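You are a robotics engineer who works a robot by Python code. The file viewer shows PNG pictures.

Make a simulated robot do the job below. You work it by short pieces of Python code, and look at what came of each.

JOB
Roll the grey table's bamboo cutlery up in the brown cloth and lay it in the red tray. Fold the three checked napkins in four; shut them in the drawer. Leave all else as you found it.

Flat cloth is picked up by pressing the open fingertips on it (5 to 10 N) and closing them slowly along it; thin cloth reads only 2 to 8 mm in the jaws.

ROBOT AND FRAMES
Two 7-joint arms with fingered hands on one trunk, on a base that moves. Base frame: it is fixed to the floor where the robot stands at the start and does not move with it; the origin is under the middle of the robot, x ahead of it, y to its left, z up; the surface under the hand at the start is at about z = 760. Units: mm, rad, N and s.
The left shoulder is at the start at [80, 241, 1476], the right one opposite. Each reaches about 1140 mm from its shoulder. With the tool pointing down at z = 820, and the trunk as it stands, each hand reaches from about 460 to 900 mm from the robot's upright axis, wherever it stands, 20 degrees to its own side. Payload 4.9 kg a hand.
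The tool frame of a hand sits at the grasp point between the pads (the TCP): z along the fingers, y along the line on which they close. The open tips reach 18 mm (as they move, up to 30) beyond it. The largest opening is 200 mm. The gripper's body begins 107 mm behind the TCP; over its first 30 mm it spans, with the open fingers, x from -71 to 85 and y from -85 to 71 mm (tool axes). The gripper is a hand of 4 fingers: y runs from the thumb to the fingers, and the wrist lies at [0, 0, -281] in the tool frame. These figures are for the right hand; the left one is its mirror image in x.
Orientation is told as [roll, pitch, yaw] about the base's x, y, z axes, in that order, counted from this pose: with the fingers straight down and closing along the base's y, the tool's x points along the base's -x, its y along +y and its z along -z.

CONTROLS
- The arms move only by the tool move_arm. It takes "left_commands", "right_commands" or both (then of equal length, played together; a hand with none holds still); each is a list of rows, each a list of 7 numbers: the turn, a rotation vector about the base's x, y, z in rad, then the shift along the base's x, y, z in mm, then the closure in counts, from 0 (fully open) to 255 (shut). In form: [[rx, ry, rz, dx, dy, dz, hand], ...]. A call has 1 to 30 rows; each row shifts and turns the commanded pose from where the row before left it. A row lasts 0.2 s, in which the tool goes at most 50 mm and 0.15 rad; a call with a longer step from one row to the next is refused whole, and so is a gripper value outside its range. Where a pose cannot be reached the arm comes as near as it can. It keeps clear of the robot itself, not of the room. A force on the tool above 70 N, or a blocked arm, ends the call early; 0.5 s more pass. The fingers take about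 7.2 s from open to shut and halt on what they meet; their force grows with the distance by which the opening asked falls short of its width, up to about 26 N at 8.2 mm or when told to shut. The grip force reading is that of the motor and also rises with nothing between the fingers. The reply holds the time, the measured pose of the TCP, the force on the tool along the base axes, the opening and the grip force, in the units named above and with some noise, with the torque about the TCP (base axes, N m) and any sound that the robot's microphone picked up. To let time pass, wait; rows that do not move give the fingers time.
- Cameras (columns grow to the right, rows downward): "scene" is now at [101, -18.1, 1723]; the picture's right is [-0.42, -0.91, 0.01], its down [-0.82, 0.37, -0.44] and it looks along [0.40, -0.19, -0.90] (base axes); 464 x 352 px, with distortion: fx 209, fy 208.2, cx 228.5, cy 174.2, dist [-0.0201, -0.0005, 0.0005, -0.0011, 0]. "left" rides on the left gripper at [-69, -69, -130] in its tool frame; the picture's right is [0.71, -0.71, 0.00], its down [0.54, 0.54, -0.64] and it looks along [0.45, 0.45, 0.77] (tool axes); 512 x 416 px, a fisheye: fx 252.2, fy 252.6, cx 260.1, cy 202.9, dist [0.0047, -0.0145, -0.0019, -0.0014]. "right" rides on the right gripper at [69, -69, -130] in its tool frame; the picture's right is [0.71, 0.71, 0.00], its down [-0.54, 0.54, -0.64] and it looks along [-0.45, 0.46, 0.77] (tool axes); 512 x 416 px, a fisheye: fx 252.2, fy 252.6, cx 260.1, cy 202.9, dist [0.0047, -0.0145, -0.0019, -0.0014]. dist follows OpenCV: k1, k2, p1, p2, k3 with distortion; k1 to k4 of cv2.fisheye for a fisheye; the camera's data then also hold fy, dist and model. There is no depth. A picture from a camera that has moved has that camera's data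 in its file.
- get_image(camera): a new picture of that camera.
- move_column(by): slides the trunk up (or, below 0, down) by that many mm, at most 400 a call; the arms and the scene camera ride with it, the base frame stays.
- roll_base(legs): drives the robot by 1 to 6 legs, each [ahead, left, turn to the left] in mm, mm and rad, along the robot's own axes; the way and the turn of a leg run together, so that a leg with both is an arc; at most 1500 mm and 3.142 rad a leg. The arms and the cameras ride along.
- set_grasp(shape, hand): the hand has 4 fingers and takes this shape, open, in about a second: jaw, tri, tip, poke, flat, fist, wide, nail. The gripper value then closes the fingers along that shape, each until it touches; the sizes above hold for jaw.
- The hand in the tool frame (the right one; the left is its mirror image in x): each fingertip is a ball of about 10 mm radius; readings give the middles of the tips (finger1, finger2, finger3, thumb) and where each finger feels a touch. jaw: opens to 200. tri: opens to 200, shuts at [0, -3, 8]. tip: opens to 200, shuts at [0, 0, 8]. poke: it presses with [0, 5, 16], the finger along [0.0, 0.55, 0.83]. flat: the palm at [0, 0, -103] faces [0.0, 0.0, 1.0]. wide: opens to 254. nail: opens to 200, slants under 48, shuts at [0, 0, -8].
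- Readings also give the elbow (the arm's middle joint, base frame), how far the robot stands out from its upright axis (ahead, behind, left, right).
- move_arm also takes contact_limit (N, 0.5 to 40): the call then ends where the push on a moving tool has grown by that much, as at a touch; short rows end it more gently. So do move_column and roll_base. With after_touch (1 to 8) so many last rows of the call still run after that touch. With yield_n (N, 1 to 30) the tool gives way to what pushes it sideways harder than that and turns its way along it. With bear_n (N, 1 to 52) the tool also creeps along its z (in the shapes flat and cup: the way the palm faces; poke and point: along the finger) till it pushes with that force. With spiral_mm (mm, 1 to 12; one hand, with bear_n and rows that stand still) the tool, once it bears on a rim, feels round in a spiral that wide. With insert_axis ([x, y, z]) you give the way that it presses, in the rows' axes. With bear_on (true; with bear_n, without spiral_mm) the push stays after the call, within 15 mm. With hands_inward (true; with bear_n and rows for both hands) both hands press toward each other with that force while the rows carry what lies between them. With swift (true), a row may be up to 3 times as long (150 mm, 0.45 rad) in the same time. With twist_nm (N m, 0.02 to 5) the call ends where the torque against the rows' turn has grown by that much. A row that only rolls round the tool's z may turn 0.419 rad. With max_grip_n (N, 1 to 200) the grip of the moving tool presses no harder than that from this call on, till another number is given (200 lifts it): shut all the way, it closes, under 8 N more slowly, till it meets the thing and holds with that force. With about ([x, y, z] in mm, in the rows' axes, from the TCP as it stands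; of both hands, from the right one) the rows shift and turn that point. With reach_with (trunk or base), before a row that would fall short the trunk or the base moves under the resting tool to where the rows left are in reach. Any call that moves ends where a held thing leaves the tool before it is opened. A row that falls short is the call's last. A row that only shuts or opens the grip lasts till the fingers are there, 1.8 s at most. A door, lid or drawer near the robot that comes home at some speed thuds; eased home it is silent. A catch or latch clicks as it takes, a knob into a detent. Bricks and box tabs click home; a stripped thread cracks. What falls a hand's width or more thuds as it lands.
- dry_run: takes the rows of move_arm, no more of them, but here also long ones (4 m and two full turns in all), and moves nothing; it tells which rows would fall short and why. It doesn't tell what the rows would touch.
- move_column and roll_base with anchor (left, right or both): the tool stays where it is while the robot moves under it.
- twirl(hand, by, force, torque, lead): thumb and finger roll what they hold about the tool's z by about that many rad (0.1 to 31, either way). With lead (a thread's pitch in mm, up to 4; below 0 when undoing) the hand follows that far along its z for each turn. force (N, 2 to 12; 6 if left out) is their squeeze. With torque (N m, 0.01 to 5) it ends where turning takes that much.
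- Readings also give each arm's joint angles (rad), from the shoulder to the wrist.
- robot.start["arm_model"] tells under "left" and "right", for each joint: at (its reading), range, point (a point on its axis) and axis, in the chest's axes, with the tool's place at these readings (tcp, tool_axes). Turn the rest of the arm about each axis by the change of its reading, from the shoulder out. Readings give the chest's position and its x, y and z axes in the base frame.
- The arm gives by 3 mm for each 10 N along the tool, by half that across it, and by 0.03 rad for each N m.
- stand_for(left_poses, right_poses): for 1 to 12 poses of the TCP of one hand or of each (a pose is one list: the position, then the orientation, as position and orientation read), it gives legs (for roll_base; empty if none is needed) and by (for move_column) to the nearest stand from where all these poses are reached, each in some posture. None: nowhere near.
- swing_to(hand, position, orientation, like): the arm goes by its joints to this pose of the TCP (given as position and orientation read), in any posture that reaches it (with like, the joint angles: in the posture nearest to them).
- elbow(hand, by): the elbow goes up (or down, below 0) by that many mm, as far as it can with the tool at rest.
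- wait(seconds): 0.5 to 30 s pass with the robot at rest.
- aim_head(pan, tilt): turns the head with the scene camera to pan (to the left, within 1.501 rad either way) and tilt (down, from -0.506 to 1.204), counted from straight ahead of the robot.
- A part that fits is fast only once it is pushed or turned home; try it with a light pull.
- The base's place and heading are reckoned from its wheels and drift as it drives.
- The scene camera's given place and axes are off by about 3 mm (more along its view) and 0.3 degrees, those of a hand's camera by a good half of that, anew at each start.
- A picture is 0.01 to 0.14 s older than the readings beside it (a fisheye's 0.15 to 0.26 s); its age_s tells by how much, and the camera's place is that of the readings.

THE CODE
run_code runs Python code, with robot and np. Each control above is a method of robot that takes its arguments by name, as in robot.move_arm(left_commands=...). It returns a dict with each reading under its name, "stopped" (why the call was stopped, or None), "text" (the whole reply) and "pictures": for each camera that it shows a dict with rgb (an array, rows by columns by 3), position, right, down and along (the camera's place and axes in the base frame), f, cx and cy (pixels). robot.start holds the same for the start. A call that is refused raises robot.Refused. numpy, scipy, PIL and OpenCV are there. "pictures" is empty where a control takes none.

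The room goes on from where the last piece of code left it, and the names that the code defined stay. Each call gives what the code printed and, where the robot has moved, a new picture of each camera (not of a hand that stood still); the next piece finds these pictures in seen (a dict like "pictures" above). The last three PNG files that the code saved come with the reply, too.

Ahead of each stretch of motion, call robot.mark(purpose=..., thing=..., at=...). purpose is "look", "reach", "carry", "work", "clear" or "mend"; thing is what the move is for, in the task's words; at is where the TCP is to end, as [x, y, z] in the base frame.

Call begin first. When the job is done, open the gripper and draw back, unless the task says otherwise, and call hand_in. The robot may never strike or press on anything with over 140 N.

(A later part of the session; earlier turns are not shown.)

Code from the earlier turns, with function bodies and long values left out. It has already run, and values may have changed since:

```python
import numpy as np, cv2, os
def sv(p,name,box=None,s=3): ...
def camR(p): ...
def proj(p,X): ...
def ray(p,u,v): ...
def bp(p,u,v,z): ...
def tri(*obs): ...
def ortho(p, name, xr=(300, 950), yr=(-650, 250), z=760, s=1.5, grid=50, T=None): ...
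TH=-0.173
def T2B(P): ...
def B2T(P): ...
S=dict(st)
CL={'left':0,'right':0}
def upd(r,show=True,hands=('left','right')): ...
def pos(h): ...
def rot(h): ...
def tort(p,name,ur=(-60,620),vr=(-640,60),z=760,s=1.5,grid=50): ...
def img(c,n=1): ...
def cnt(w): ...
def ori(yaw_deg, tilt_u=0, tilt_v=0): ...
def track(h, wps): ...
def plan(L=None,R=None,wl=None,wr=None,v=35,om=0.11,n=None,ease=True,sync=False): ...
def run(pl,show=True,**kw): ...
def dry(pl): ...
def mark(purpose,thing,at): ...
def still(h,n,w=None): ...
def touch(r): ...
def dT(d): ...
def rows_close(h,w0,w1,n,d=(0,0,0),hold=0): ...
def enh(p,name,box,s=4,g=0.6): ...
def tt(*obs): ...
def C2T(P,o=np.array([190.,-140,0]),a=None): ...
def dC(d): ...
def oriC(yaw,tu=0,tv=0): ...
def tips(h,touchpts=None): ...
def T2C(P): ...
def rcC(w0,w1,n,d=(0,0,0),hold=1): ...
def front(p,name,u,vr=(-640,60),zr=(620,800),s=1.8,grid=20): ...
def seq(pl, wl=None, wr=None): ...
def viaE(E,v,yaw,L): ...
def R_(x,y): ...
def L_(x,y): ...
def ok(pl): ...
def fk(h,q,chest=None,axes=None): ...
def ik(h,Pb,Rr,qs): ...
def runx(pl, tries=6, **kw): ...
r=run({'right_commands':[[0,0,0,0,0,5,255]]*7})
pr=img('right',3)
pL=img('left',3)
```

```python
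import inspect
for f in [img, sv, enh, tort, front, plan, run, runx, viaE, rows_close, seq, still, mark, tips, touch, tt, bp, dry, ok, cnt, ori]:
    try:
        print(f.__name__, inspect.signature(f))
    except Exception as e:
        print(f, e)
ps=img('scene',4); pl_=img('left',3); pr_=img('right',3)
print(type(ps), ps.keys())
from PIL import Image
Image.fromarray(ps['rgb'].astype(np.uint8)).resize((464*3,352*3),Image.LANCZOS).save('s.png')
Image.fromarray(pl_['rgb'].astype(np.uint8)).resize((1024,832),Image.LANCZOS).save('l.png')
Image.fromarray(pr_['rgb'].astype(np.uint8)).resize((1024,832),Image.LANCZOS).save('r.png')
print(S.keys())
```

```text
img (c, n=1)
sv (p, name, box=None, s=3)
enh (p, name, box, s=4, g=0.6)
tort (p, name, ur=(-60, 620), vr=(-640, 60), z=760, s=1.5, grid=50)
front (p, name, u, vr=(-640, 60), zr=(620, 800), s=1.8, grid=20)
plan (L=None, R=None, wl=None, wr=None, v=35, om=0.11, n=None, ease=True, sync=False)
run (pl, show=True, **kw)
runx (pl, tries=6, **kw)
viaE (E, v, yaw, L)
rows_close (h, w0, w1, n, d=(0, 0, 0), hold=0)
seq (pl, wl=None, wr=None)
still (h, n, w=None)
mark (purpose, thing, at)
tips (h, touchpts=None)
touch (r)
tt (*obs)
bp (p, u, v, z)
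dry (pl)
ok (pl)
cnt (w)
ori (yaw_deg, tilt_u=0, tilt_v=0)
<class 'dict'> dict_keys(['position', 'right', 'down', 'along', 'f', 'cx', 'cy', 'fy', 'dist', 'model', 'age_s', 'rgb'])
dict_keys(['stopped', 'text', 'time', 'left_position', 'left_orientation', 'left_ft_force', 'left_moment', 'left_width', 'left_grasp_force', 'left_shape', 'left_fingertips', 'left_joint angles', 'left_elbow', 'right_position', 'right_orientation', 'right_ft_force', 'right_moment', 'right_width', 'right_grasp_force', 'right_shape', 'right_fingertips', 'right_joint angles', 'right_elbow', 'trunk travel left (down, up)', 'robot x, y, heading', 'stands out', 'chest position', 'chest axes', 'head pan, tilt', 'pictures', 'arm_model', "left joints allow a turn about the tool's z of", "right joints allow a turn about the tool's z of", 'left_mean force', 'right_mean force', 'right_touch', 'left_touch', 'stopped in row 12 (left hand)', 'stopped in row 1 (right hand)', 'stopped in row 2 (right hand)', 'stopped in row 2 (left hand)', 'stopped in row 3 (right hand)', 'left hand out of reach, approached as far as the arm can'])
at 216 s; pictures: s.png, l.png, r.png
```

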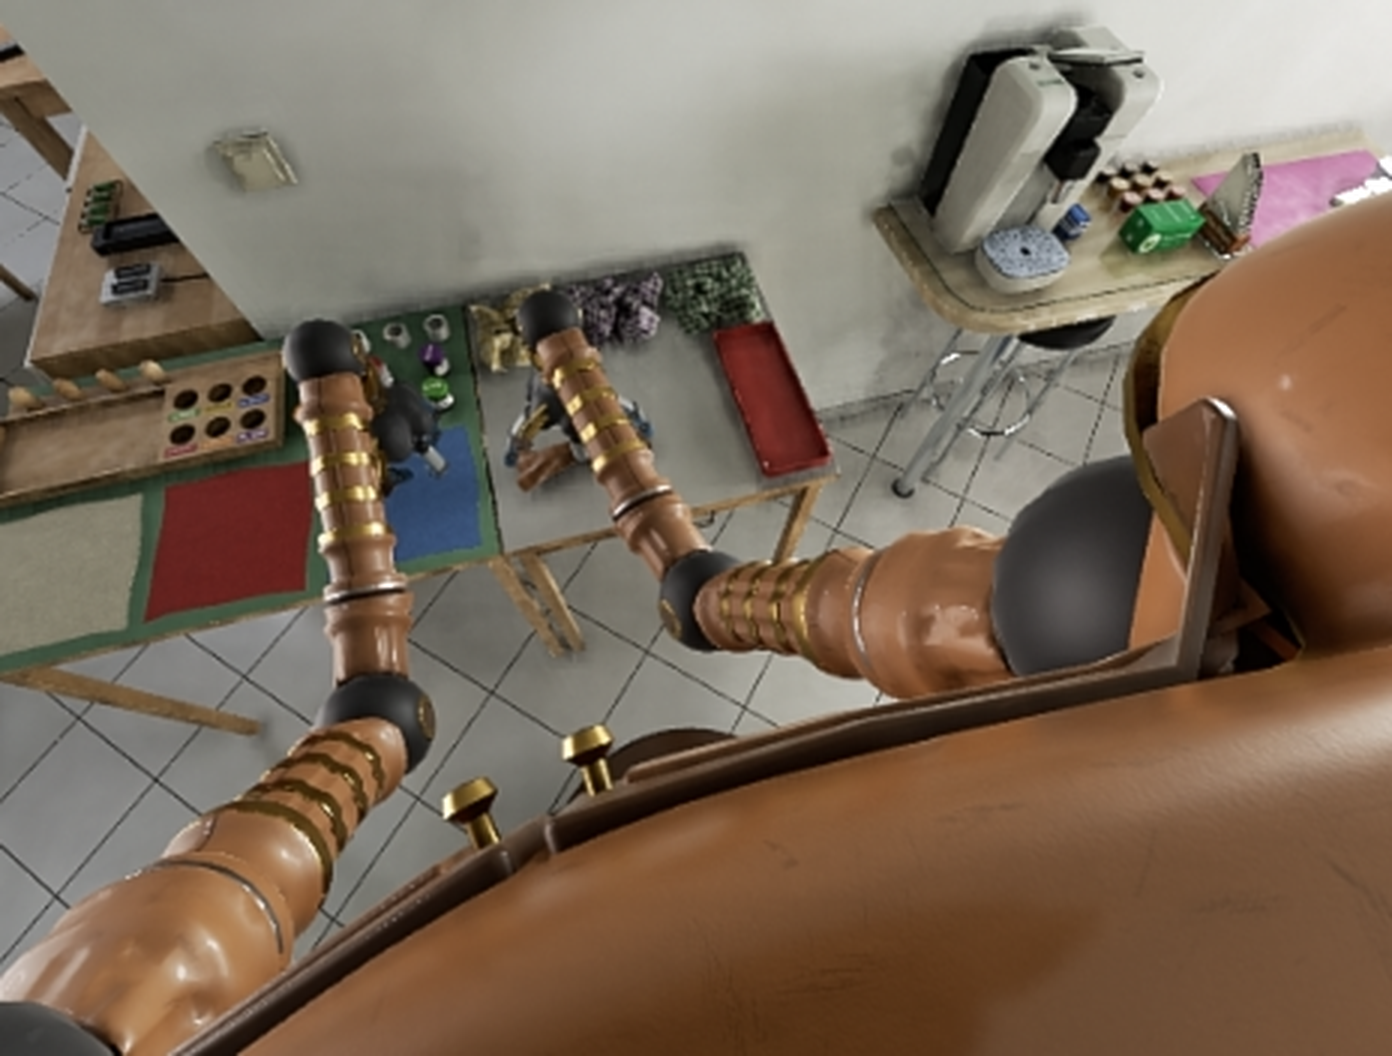

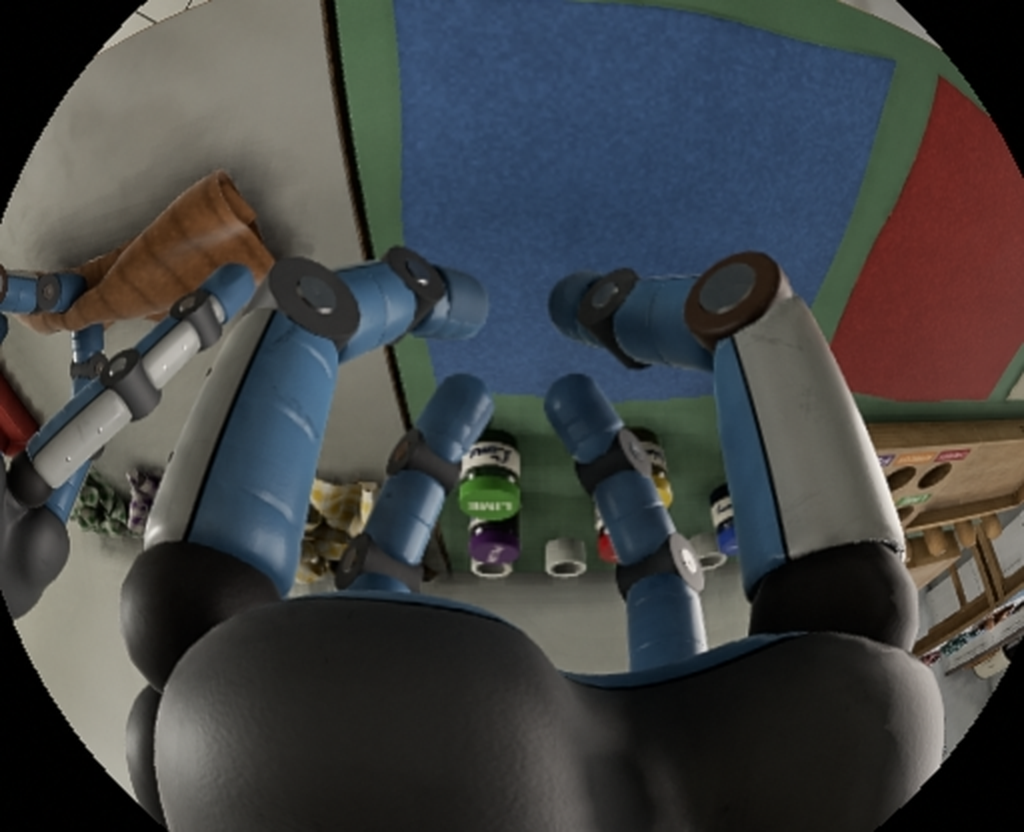

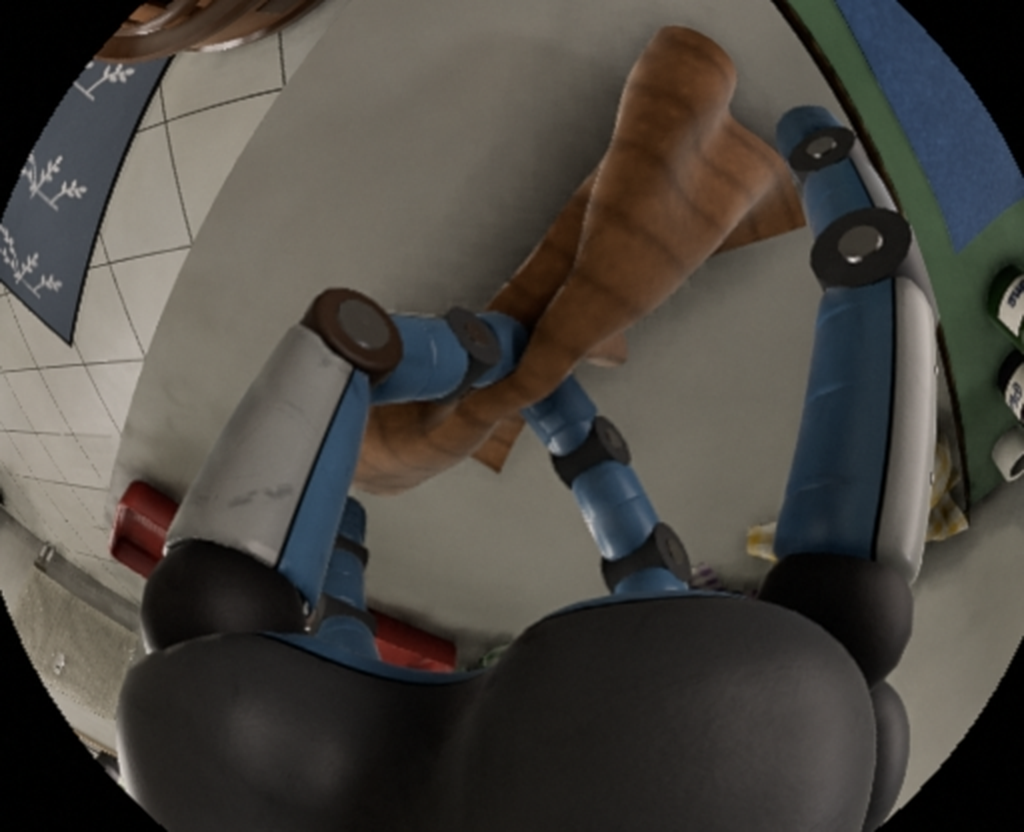

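```python
pl_=img('left',6); pr_=img('right',6)
enh(pr_,'r.png',(160,0,430,270),4,0.7)
enh(pl_,'l.png',(0,60,180,200),6,0.7)
for k in ["right joints allow a turn about the tool's z of","left joints allow a turn about the tool's z of",'right_joint angles','left_joint angles','right_ft_force','right_width','robot x, y, heading','stands out','trunk travel left (down, up)']:
    print(k,S[k])
print(pos('right'),pos('left'))
am=robot.start['arm_model']
print(am['right'].keys() if isinstance(am['right'],dict) else am['right'])
print([j['range'] for j in am['right']['joints']] if 'joints' in am['right'] else am['right'])
```

```text
right joints allow a turn about the tool's z of [3.316, -3.491]
left joints allow a turn about the tool's z of [2.269, -3.491]
right_joint angles [-0.552, 0.429, 0.501, 1.381, -0.197, -1.747, 0.222]
left_joint angles [-0.122, 0.41, -0.058, 1.492, 0.016, -1.754, -0.777]
right_ft_force [1.1, -0.8, -3.7]
right_width 18.2
robot x, y, heading [-176.5, -1.3, -0.007]
stands out [810.0, 300.0, 340.0, 340.0]
trunk travel left (down, up) [-488.0, 352.0]
[ 523.9 -109.9  828.1] [566.  136.6 884.7]
dict_keys(['at', 'range', 'point', 'axis', 'slides', 'tcp', 'tool_axes'])
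{'at': [-1.14581, -0.76498, 1.09694, 2.15164, 0.67213, -1.69524, -1.27392], 'range': [[-1.8675, 1.8675], [-1.15192, 2.16421], [-2.56563, 2.56563], [0.03491, 2.56563], [-2.86234, 2.86234], [-2.00713, 2.00713], [-3.00197, 3.00197]], 'point': [[67.0, -248.4, 108.9], [67.9, -247.9, -1.4], [30.4, -332.0, -98.9], [-17.9, -531.2, -339.2], [119.1, -516.1, -352.7], [384.8, -434.8, -313.1], [385.9, -434.3, -383.1]], 'axis': [[0.0082, 0.0047, -1.0], [0.911, -0.4123, 0.0056], [-0.2796, -0.6275, -0.7267], [0.146, -0.7759, 0.6138], [0.9467, 0.2896, 0.1409], [0.293, -0.9561, -0.0034], [0.0152, 0.0082, -0.9999]], 'slides': [False, False, False, False, False, False, False], 'tcp': [389.1, -432.5, -593.8], 'tool_axes': [[-0.9999, -0.0004, -0.0152], [-0.0005, 1.0, 0.0082], [0.0152, 0.0082, -0.9999]]}
at 216 s; pictures: r.png, l.png
```

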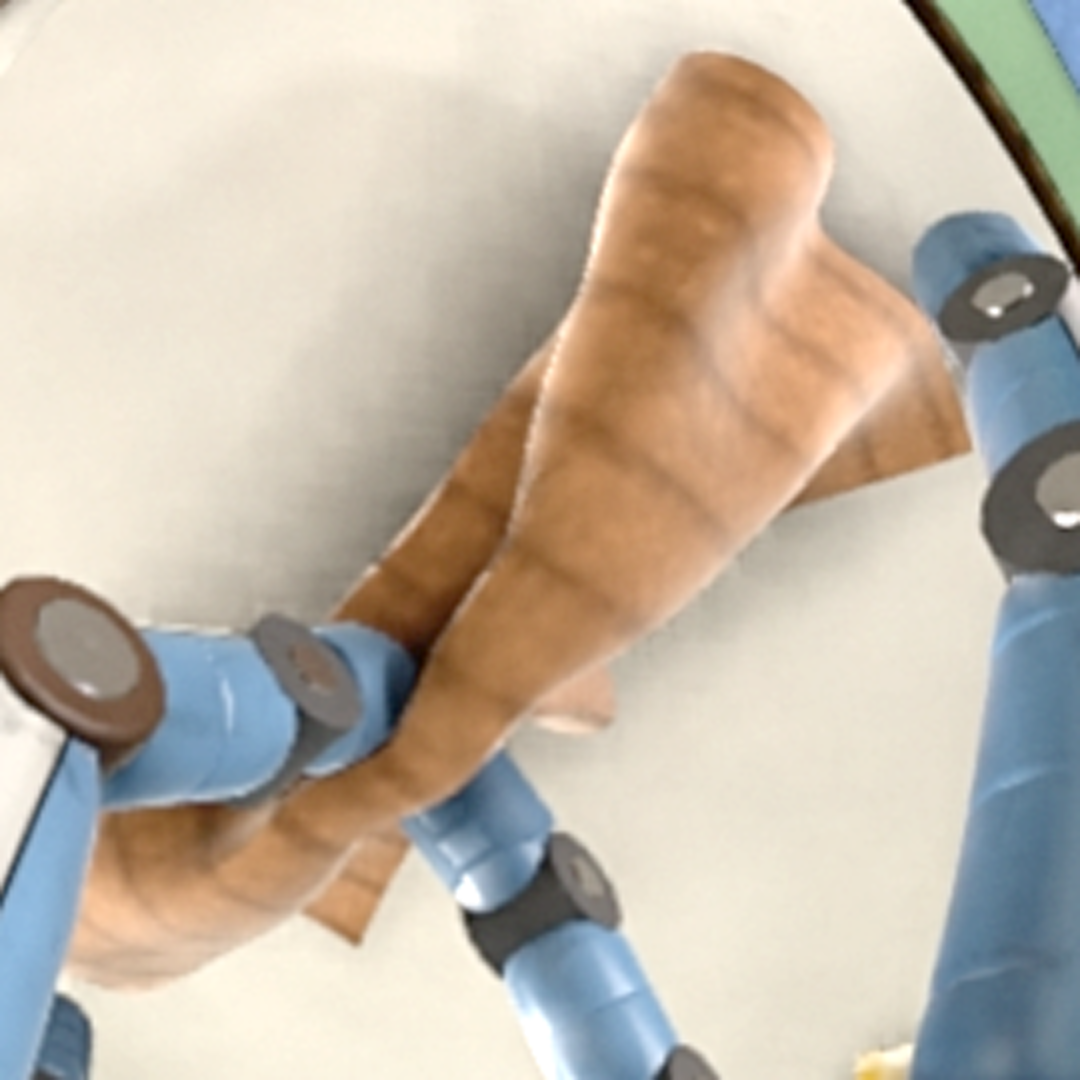

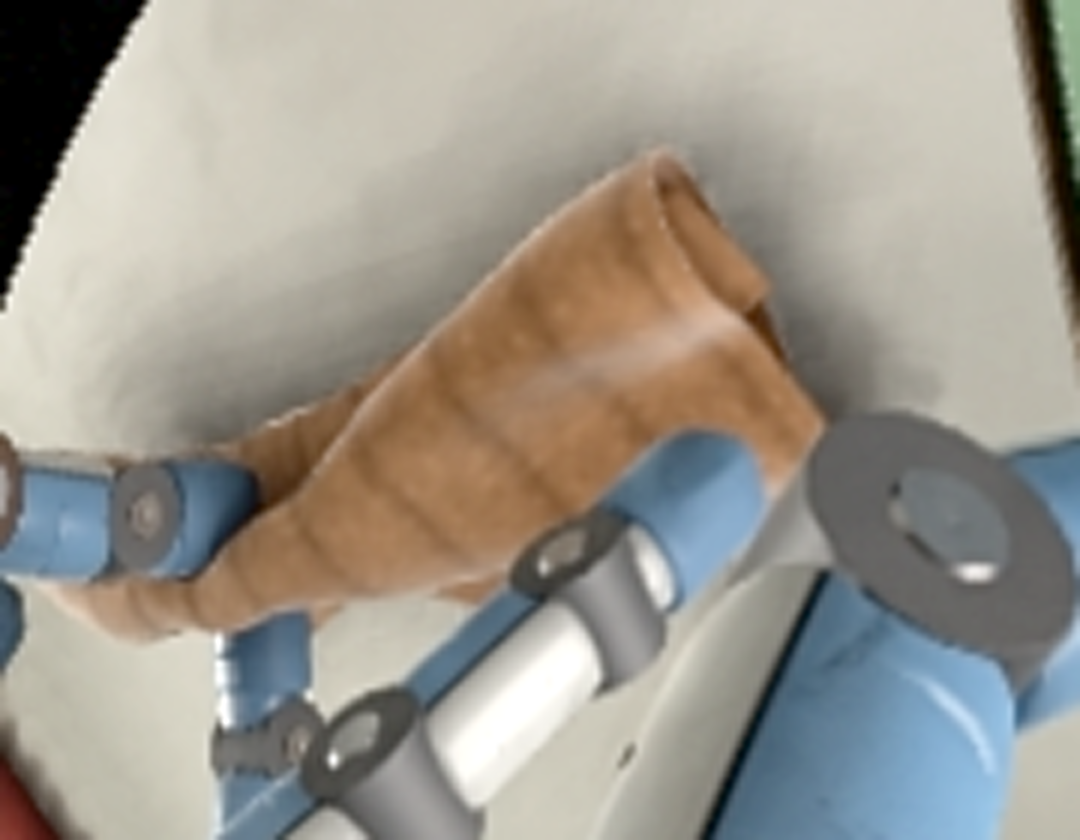

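```python
from scipy.spatial.transform import Rotation as Rr
for nm,px in [('Lcorner',(402.5,112)),('mid',(312.5,180)),('Rcorner',(249,236)),('Lend near',(335,13))]:
    print(nm,[np.round(B2T(bp(pr_,px[0],px[1],z)),0) for z in (762,780)])
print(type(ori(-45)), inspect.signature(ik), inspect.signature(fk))
r=ik('right',T2B([131,-160,828]),ori(-90),S['right_joint angles']); print(r)
print(S['chest position'],S['chest axes'])
pl=plan(R=[([125,-160,845],ori(-30)),([118,-160,845],ori(30)),([110,-160,845],ori(90))],wr=None)
print({k:(len(v) if v is not None else None) for k,v in pl.items()} if isinstance(pl,dict) else type(pl))
print(pl['right_commands'][:2] if isinstance(pl,dict) else pl)
print(dry(pl))
```

```text
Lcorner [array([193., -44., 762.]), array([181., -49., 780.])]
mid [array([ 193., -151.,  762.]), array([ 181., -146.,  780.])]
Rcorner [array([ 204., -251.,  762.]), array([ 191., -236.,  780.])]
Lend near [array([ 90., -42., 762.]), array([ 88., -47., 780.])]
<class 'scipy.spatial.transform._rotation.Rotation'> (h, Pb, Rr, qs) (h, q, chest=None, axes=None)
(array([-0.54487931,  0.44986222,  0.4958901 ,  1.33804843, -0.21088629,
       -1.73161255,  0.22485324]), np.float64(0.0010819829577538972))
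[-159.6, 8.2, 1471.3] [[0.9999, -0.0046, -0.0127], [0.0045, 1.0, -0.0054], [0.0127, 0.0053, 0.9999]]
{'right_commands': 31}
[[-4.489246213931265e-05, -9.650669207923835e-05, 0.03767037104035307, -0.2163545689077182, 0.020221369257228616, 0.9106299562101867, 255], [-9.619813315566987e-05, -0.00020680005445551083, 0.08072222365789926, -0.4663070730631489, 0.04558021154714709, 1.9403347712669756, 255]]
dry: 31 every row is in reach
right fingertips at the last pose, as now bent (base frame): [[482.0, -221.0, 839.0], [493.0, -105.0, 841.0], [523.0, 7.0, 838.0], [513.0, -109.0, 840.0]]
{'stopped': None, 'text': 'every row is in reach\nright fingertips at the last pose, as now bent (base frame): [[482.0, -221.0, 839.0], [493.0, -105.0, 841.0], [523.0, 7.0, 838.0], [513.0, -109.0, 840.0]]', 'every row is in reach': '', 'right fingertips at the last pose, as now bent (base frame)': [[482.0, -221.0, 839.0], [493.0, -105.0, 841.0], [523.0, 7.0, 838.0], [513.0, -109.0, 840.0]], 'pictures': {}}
at 216 s; pictures: scene
```

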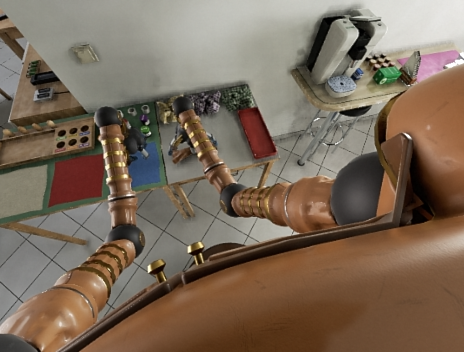

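```python
mark('mend','brown cloth roll',[108,-172,808])
pl=plan(R=[([128,-162,840],ori(-45)),([121,-166,843],ori(10)),([113,-170,840],ori(60)),([106,-172,834],ori(90))],om=0.125)
print(len(pl['right_commands']))
r=runx(pl)
pr_=img('right',3); pl_=img('left',3)
enh(pr_,'r.png',(60,0,460,300),3,0.7)
enh(pl_,'l.png',(0,40,200,220),5,0.7)
```

```text
28
t 222.0 stopped: None
  right B [497.1, -118.4, 833.3] T [ 106.4 -172.7  833.3] o [0.002, 0.005, 1.394] F [0.0, 0.6, -2.2] w 18.2 g 11.9
at 222 s; pictures: scene, right, r.png, l.png
```

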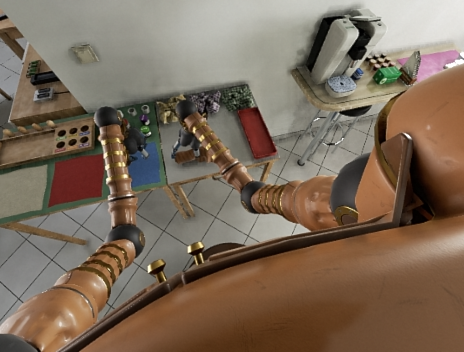

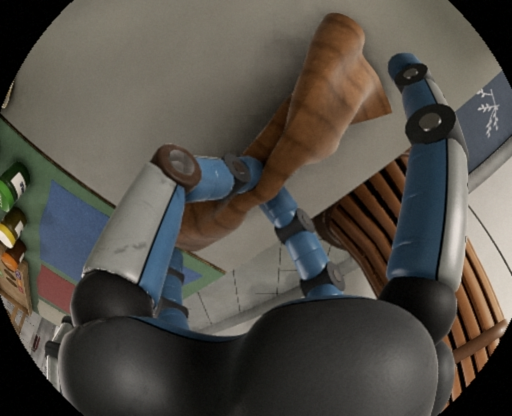

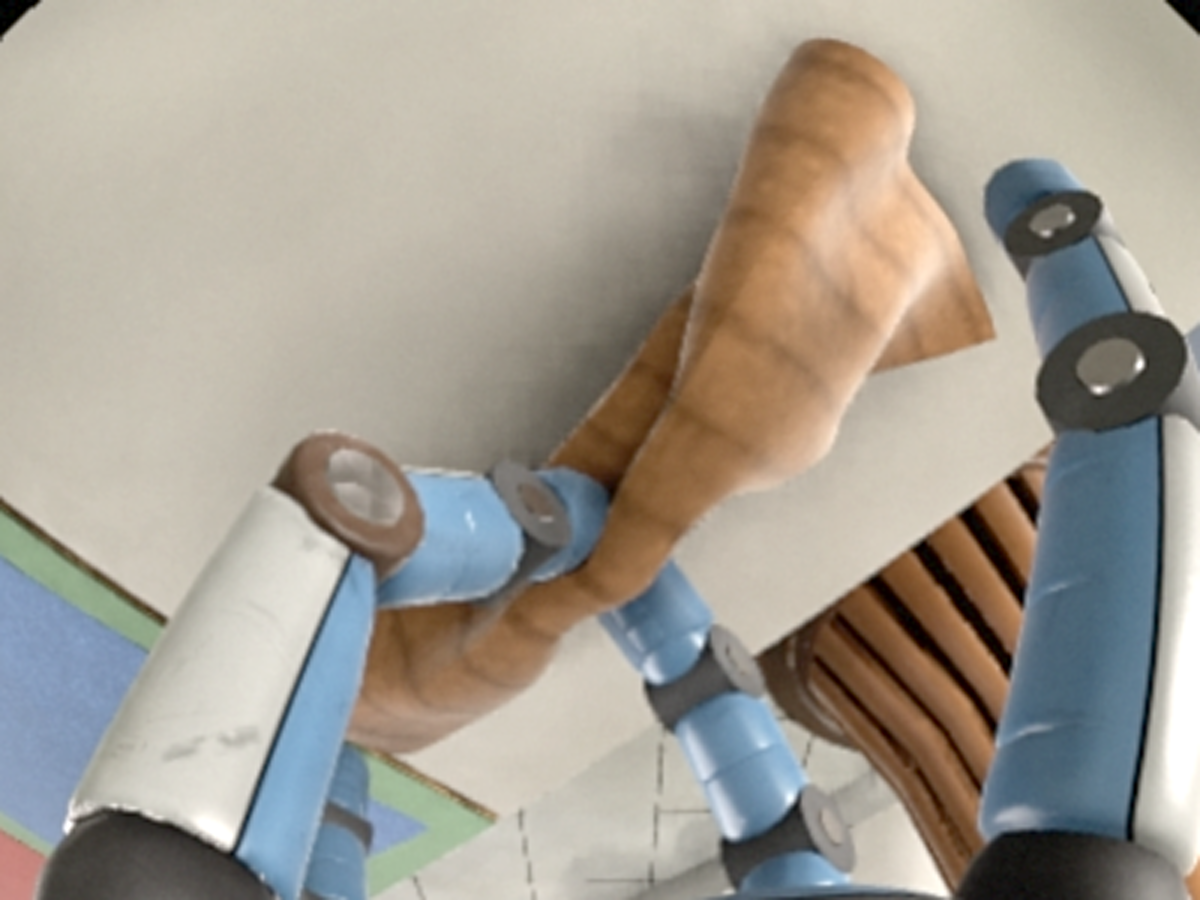

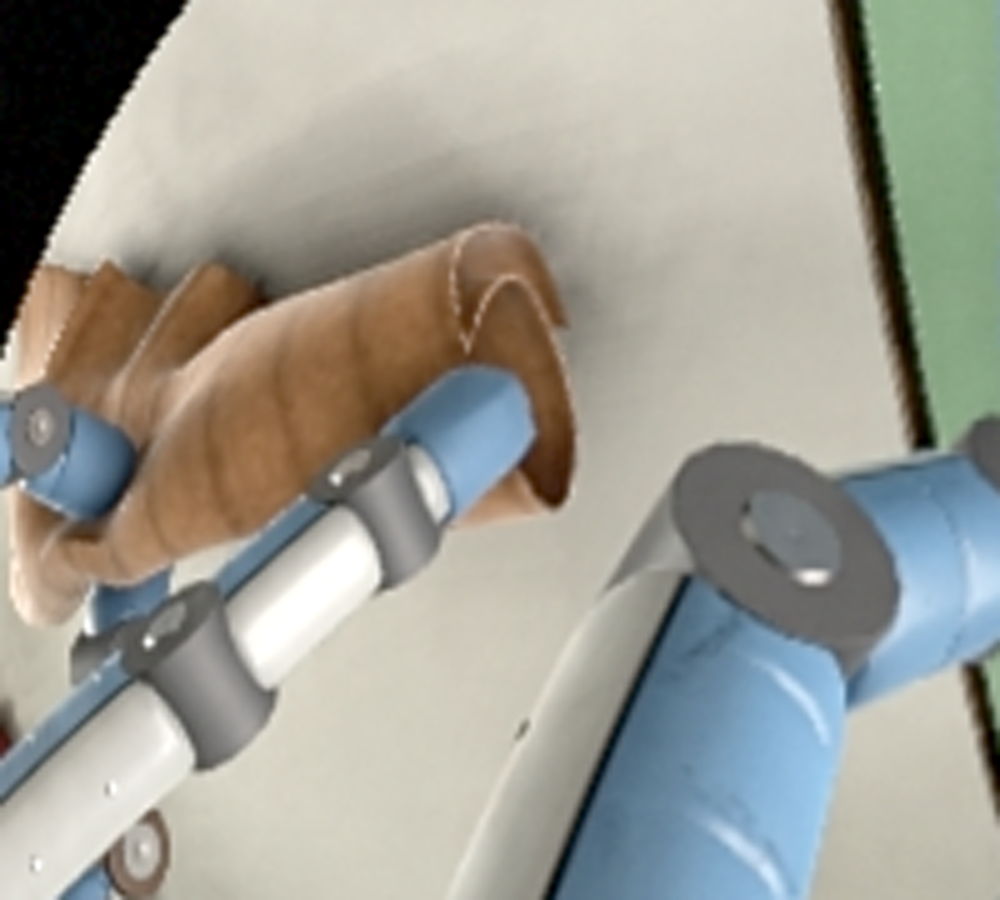

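```python
mark('mend','brown cloth roll',[112,-172,804])
r=runx(plan(R=[([110,-172,818],None),([113,-172,804],None)],v=10))
mark('clear','brown cloth roll',[113,-172,870])
r=runx({'right_commands':rows_close('right',18,58,8,d=(0,0,8),hold=1)} if not isinstance(rows_close('right',18,58,8),dict) else rows_close('right',18,58,8,d=(0,0,8),hold=1))
r=runx(plan(R=[([113,-172,845],ori(88)),([113,-172,872],ori(45))]))
pr_=img('right',3); pl_=img('left',3)
enh(pr_,'r.png',(60,0,460,300),3,0.7)
enh(pl_,'l.png',(0,40,200,220),5,0.7)
tort(pr_,'o.png',(-40,260),(-340,0),762,3,50)
```

```text
t 223.5 stopped: None
  right B [503.0, -119.0, 803.7] T [ 112.3 -172.2  803.7] o [0.002, 0.005, 1.393] F [1.3, 0.0, -1.6] w 18.2 g 12.0
t 226.0 stopped: None
  right B [503.2, -118.6, 812.0] T [ 112.5 -171.8  812. ] o [0.002, 0.005, 1.393] F [1.5, -0.4, -1.1] w 57.8 g 0.1
t 228.4 stopped: None
  right B [503.6, -119.0, 872.3] T [ 112.9 -172.1  872.3] o [0.002, 0.004, 0.613] F [1.7, -1.7, -2.1] w 57.8 g 0.0
at 228 s; pictures: scene, right, r.png, l.png, o.png
```

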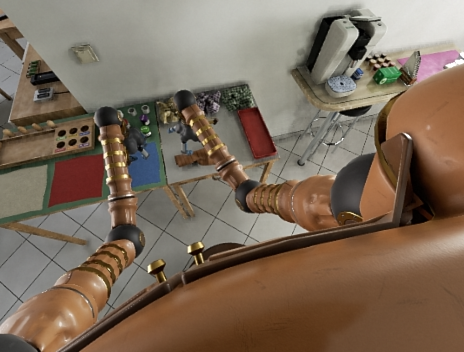

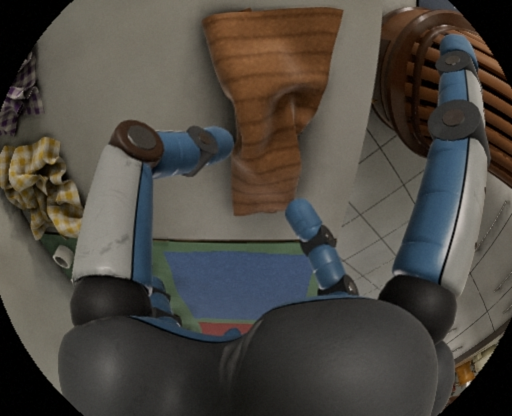

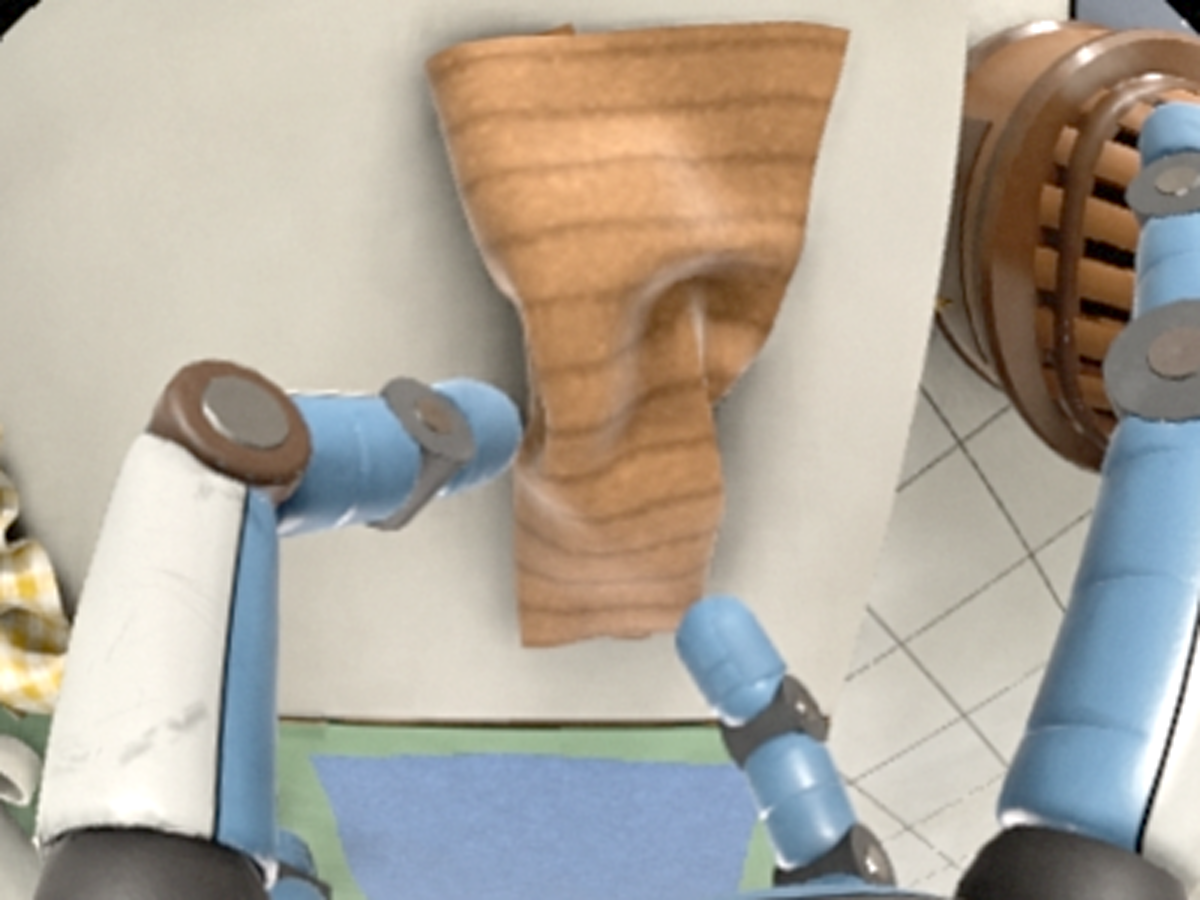

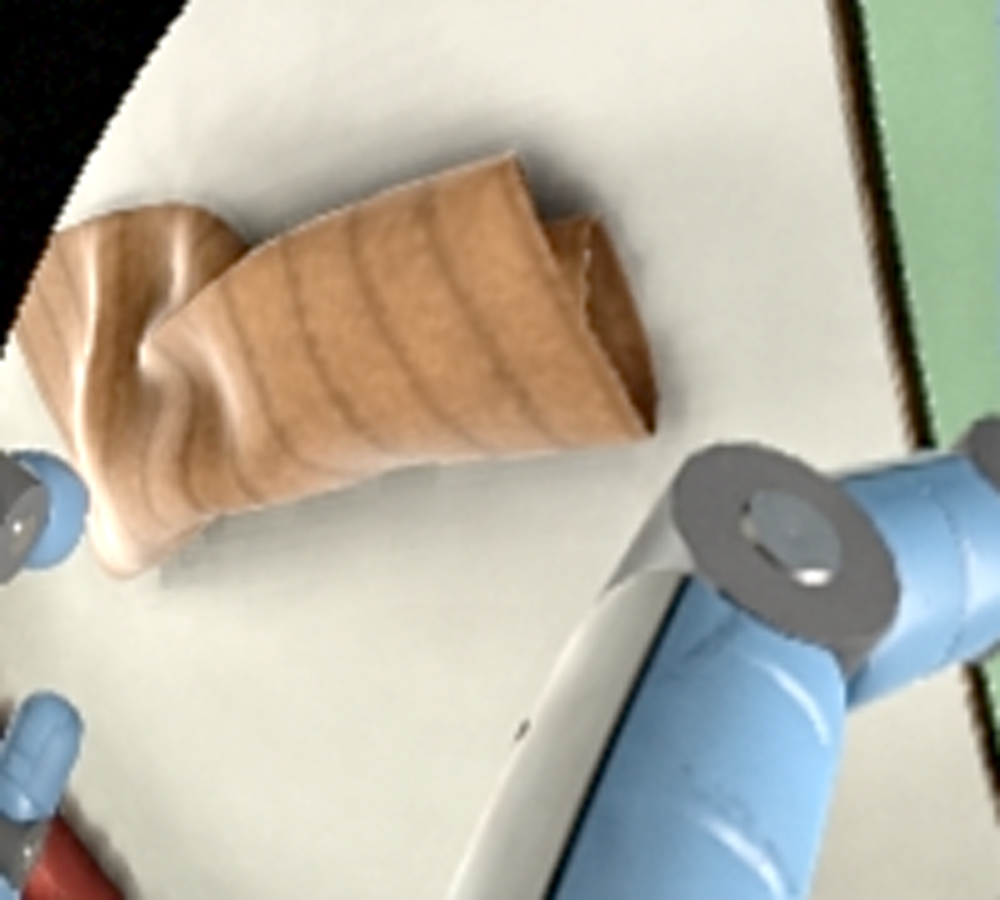

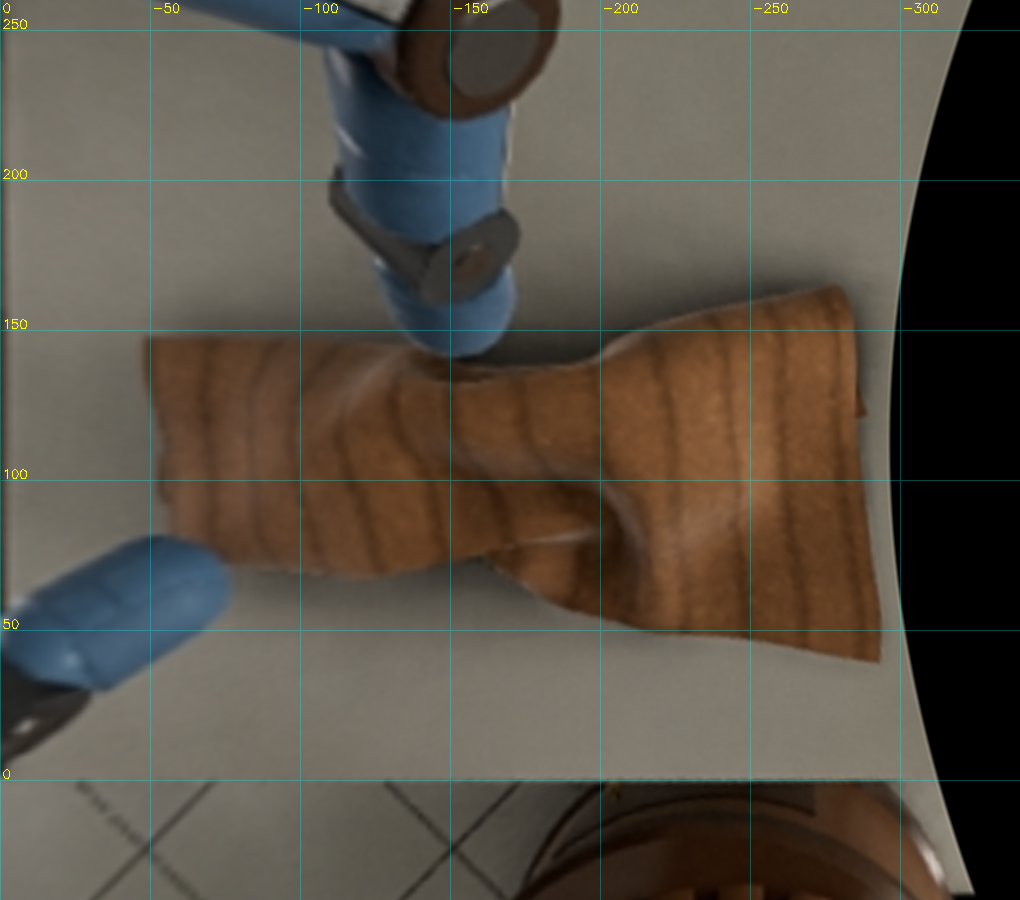

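```python
pr_=img('right',6); pl_=img('left',6)
def Lp(x,y): return (x/5,40+y/5)
def Rp(x,y): return (60+x/3,y/3)
for nm,px in [('N near corner',Lp(513,153)),('far fold',Lp(655,435)),('F near fold',Lp(600,215)),('x',Lp(547,222)),('Fmid',Lp(582,300)),('valley',Lp(245,248))]:
    print(nm,[np.round(B2T(bp(pl_,px[0],px[1],z)),0) for z in (762,775,790)])
print('cams',np.round(B2T(pl_['position'])),np.round(B2T(pr_['position'])))
print(tt((pl_,*Lp(655,435)),(pr_,*Rp(523,645))))
print(tt((pl_,*Lp(513,153)),(pr_,*Rp(700,622))))
tort(pl_,'o.png',(0,220),(-320,0),775,3.2,50)
enh(pl_,'l.png',(70,55,150,135),12,0.6)
enh(pr_,'r.png',(190,0,360,170),6,0.8)
```

```text
N near corner [array([ 72., -75., 762.]), array([ 69., -66., 775.]), array([ 66., -55., 790.])]
far fold [array([148., -60., 762.]), array([140., -51., 775.]), array([132., -42., 790.])]
F near fold [array([ 91., -57., 762.]), array([ 87., -49., 775.]), array([ 82., -40., 790.])]
x [array([ 90., -71., 762.]), array([ 86., -62., 775.]), array([ 82., -52., 790.])]
Fmid [array([110., -68., 762.]), array([105., -59., 775.]), array([ 99., -49., 790.])]
valley [array([  74., -165.,  762.]), array([  71., -151.,  775.]), array([  68., -135.,  790.])]
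cams [  17.   91. 1000.] [ 114. -270. 1002.]
(array([144.9, -55.2, 768.7]), array([0.9, 0.9]))
(array([ 71.6, -68.8, 770. ]), array([1., 1.]))
at 228 s; pictures: o.png, l.png, r.png
```

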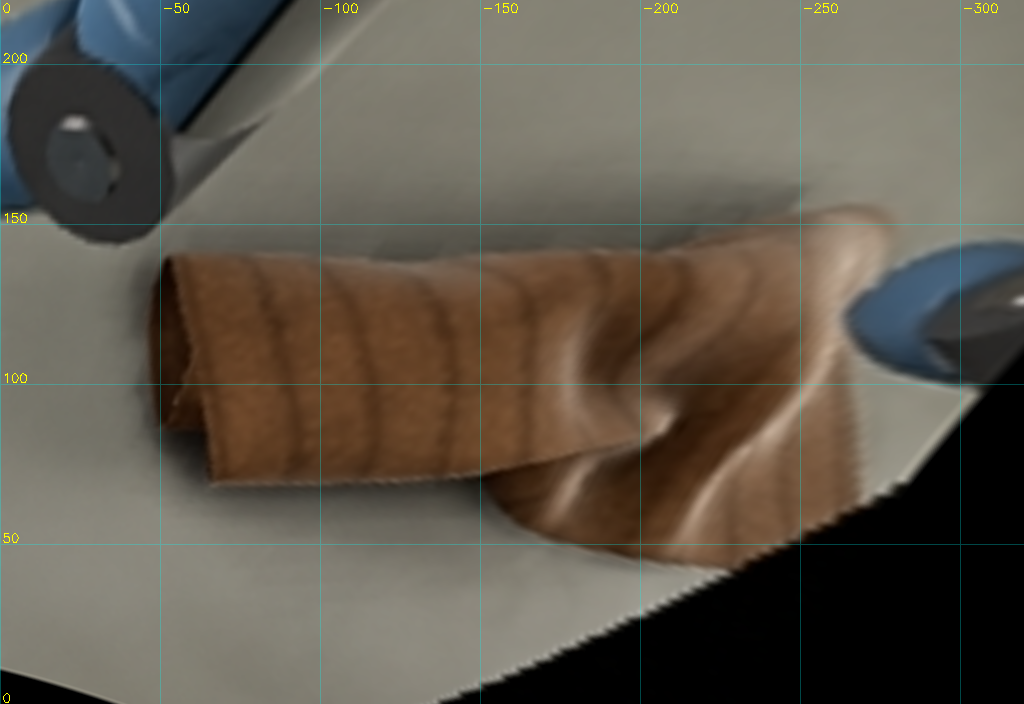

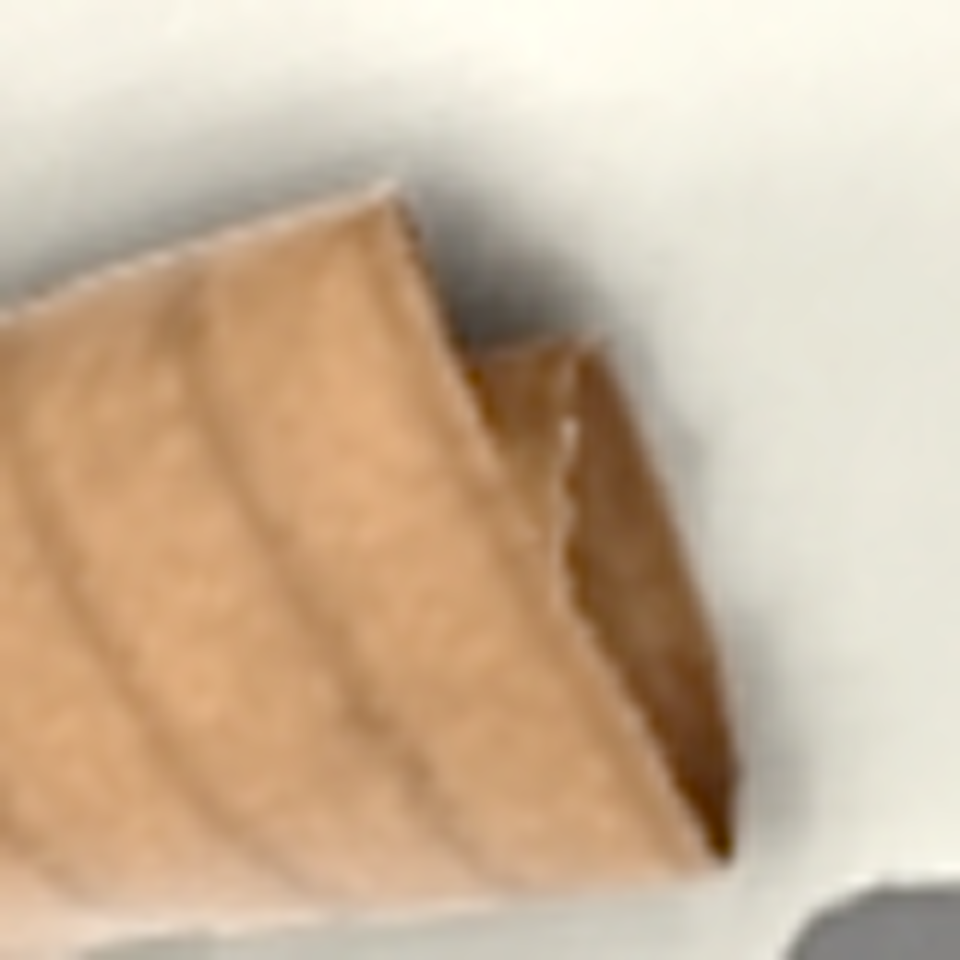

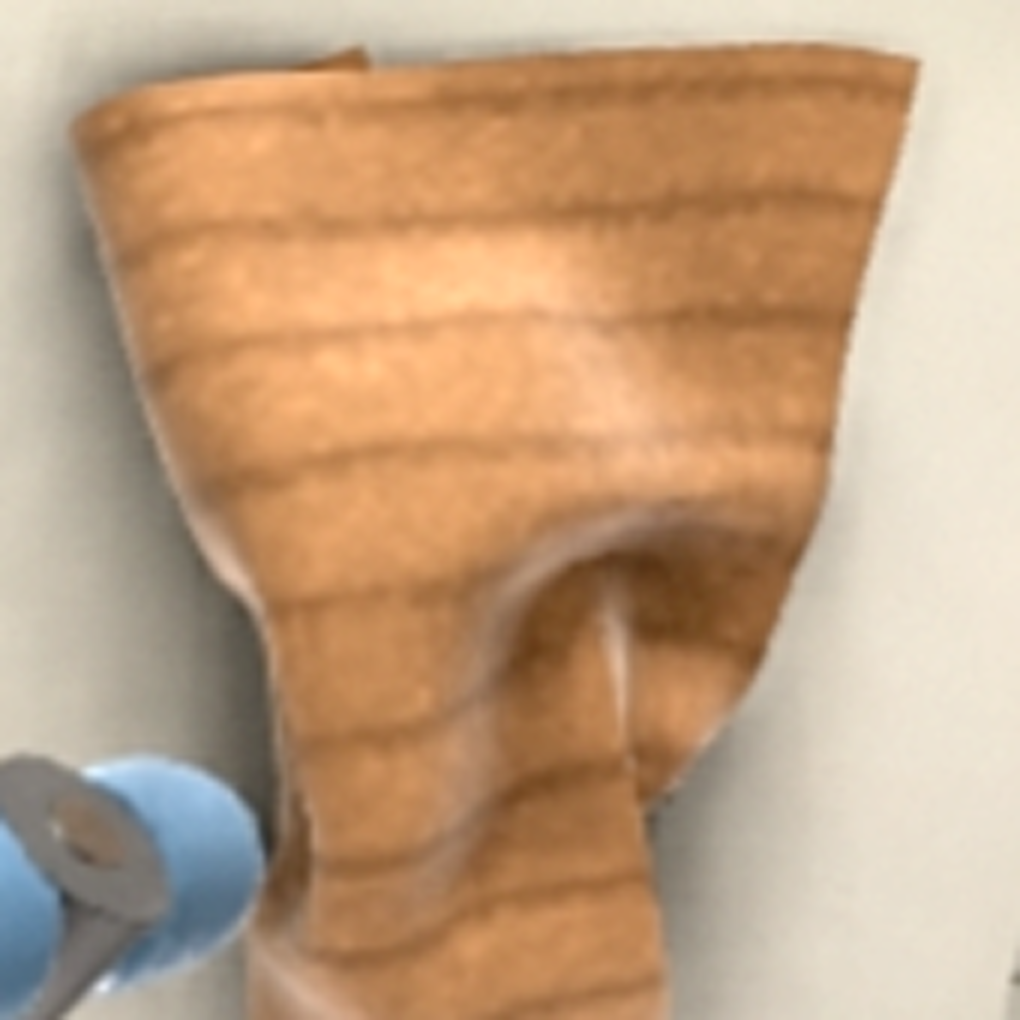

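```python
from scipy.spatial.transform import Rotation as Rot_
def emu(h,Tp,R,stand,dz=0,q0=None):
    """ik for a pose seen from another stand (u,v,heading in T)"""
    x,y,th=S['robot x, y, heading']
    sb=T2B([stand[0],stand[1],0]); sth=stand[2]+TH
    P=np.array(T2B(Tp),float)
    D=Rot_.from_euler('z',th-sth)
    P2=D.apply(P-np.array([sb[0],sb[1],0]))+np.array([x,y,0]); P2[2]-=dz
    if q0 is None: q0=[-0.15,0.3,0,1.5,0,-1.7,-0.8] if h=='left' else [-0.2,0.3,0.1,1.5,0,-1.7,0.8]
    q,e=ik(h,P2,D*R,q0)
    return np.round(q,2),round(float(e),3)
print(TH,B2T([-176.5,-1.3,0]),S['right_joint angles'],S['left_joint angles'])
for stand in [(-578,-173,0.166),(-490,-200,0),(-450,-220,0)]:
    print(stand)
    for h,v,yaw in (('left',-65,-135),('right',-280,-45)):
        q0=S[h+'_joint angles'] if h=='left' else [-0.3,0.3,0.3,1.5,0,-1.7,-0.5]
        for nm,Tp,R in (('edge',[-45,v,759],ori(yaw,45)),('near',[60,v,780],ori(yaw)),('far',[280,v,780],ori(yaw)),('far2',[340,v,780],ori(yaw)),('high',[90,v,1000],ori(yaw)),('nap',[430,v,780],ori(yaw,25))):
            print('  ',h,nm,*emu(h,Tp,R,stand,0,q0))
```

```text
-0.173 [-577.29259865 -173.26048467    0.        ] [-0.246, 0.361, 0.063, 1.538, -0.021, -1.887, -2.005] [-0.122, 0.41, -0.058, 1.492, 0.016, -1.754, -0.777]
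(-578, -173, 0.166)
   left edge [-0.23 -0.29 -0.28  1.78 -0.43 -0.77 -0.29] 0.049
   left near [-0.33  0.37 -0.12  1.29  0.04 -1.65 -0.51] 0.005
   left far [-0.34  1.   -0.07  0.19  0.06 -1.04 -0.6 ] 27.152
   left far2 [-0.32  1.01 -0.11  0.19  0.1  -0.93 -0.61] 50.217
   left high [ 0.14  0.68 -0.81  1.56  0.52 -2.01 -0.17] 0.056
   left nap [-0.31  0.96 -0.19  0.19  0.05 -0.52 -0.53] 57.437
   right edge [-0.34 -0.46  0.01  1.91 -0.5  -0.79 -0.05] 0.051
   right near [-0.29  0.17  0.28  1.57 -0.05 -1.73 -0.61] 0.002
   right far [-0.05  0.8   0.2   0.57 -0.14 -1.36 -0.68] 0.077
   right far2 [ 0.01  1.    0.16  0.19 -0.14 -1.09 -0.66] 17.999
   right high [-0.89  0.69  1.2   1.84 -0.71 -2.01 -1.18] 0.042
   right nap [ 0.01  0.95  0.12  0.19 -0.19 -0.65 -0.6 ] 13.488
(-490, -200, 0)
   left edge [-0.04 -0.6  -0.24  1.96 -0.45 -0.63 -0.35] 0.056
   left near [-0.16  0.06 -0.08  1.7   0.   -1.76 -0.55] 0.008
   left far [-0.15  0.6  -0.02  0.93  0.01 -1.52 -0.62] 0.019
   left far2 [-0.14  0.87 -0.03  0.43  0.02 -1.3  -0.64] 0.133
   left high [ 0.78  0.7  -1.36  1.98  0.77 -2.01  0.13] 0.044
   left nap [-0.14  0.75 -0.05  0.6  -0.05 -0.91 -0.59] 0.057
   right edge [-0.49 -0.5  -0.14  1.92 -0.66 -0.83  0.11] 0.059
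   right near [-0.47  0.09  0.15  1.67 -0.01 -1.75 -0.47] 0.005
   right far [-0.31  0.63  0.18  0.88 -0.1  -1.5  -0.61] 0.025
   right far2 [-0.23  0.96  0.16  0.26 -0.14 -1.21 -0.6 ] 0.559
   right high [-1.27  0.7   1.33  1.95 -0.76 -2.01 -1.15] 0.037
   right nap [-0.25  0.8   0.13  0.51 -0.2  -0.87 -0.55] 0.082
(-450, -220, 0)
   left edge [ 0.03 -0.7  -0.21  2.   -0.38 -0.54 -0.47] 0.054
   left near [-0.13 -0.04 -0.07  1.81 -0.   -1.77 -0.59] 0.01
   left far [-0.12  0.47 -0.02  1.13  0.01 -1.6  -0.64] 0.008
   left far2 [-0.12  0.66 -0.02  0.83  0.01 -1.48 -0.66] 0.028
   left high [ 0.92  0.71 -1.49  2.1   0.8  -2.01  0.17] 0.04
   left nap [-0.11  0.58 -0.04  0.9  -0.05 -1.04 -0.62] 0.022
   right edge [-0.55 -0.54 -0.2   1.94 -0.77 -0.89  0.25] 0.063
   right near [-0.5   0.02  0.11  1.75 -0.   -1.76 -0.39] 0.007
   right far [-0.37  0.52  0.18  1.06 -0.09 -1.57 -0.57] 0.013
   right far2 [-0.31  0.72  0.17  0.72 -0.11 -1.43 -0.58] 0.043
   right high [-1.42  0.7   1.42  2.03 -0.78 -2.01 -1.14] 0.037
   right nap [-0.32  0.63  0.14  0.8  -0.19 -1.   -0.53] 0.03
at 228 s; pictures: none, as the robot has not moved
```

```python
def emu_pose(Tp,R,stand,dz=0):
    x,y,th=S['robot x, y, heading']
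    sb=T2B([stand[0],stand[1],0]); sth=stand[2]+TH
    P=np.array(T2B(Tp),float)
    D=Rot_.from_euler('z',th-sth)
    P2=D.apply(P-np.array([sb[0],sb[1],0]))+np.array([x,y,0]); P2[2]-=dz
    return P2,D*R
def emu_dry(L,R,stand,dz=0):
    kw={}
    for h,W in (('left',L),('right',R)):
        if W is None: continue
        p=np.array(pos(h),float); r=rot(h); rows=[]
        for Tp,Rq in W:
            P2,R2=emu_pose(Tp,Rq,stand,dz)
            rows.append(list((R2*r.inv()).as_rotvec())+list(P2-p)+[170]); p,r=P2,R2
        kw[h+'_commands']=[[float(x) for x in row] for row in rows]
    return robot.dry_run(**kw)['text']
for stand in [(-520,-190,0),(-490,-200,0),(-460,-200,0)]:
    L=[([60,-65,850],ori(-135)),([-45,-65,800],ori(-135,45)),([-45,-65,759],ori(-135,45))]
    R=[([60,-280,850],ori(-45)),([-45,-280,800],ori(-45,45)),([-45,-280,759],ori(-45,45))]
    print(stand,emu_dry(L,R,stand))
```

```text
(-520, -190, 0) every row is in reach
left fingertips at the last pose, as now bent (base frame): [[291.0, 101.0, 740.0], [318.0, 101.0, 767.0], [318.0, 138.0, 767.0], [291.0, 139.0, 740.0]]
right fingertips at the last pose, as now bent (base frame): [[217.0, 9.0, 694.0], [324.0, -67.0, 772.0], [360.0, -198.0, 842.0], [284.0, -122.0, 733.0]]
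(-490, -200, 0) every row is in reach
left fingertips at the last pose, as now bent (base frame): [[261.0, 111.0, 740.0], [288.0, 111.0, 767.0], [288.0, 149.0, 767.0], [261.0, 149.0, 740.0]]
right fingertips at the last pose, as now bent (base frame): [[187.0, 19.0, 694.0], [294.0, -57.0, 772.0], [330.0, -188.0, 842.0], [254.0, -112.0, 733.0]]
(-460, -200, 0) every row is in reach
left fingertips at the last pose, as now bent (base frame): [[231.0, 111.0, 740.0], [258.0, 111.0, 767.0], [258.0, 149.0, 767.0], [231.0, 150.0, 740.0]]
right fingertips at the last pose, as now bent (base frame): [[157.0, 20.0, 694.0], [264.0, -57.0, 772.0], [300.0, -188.0, 842.0], [224.0, -112.0, 733.0]]
at 228 s; pictures: scene
```

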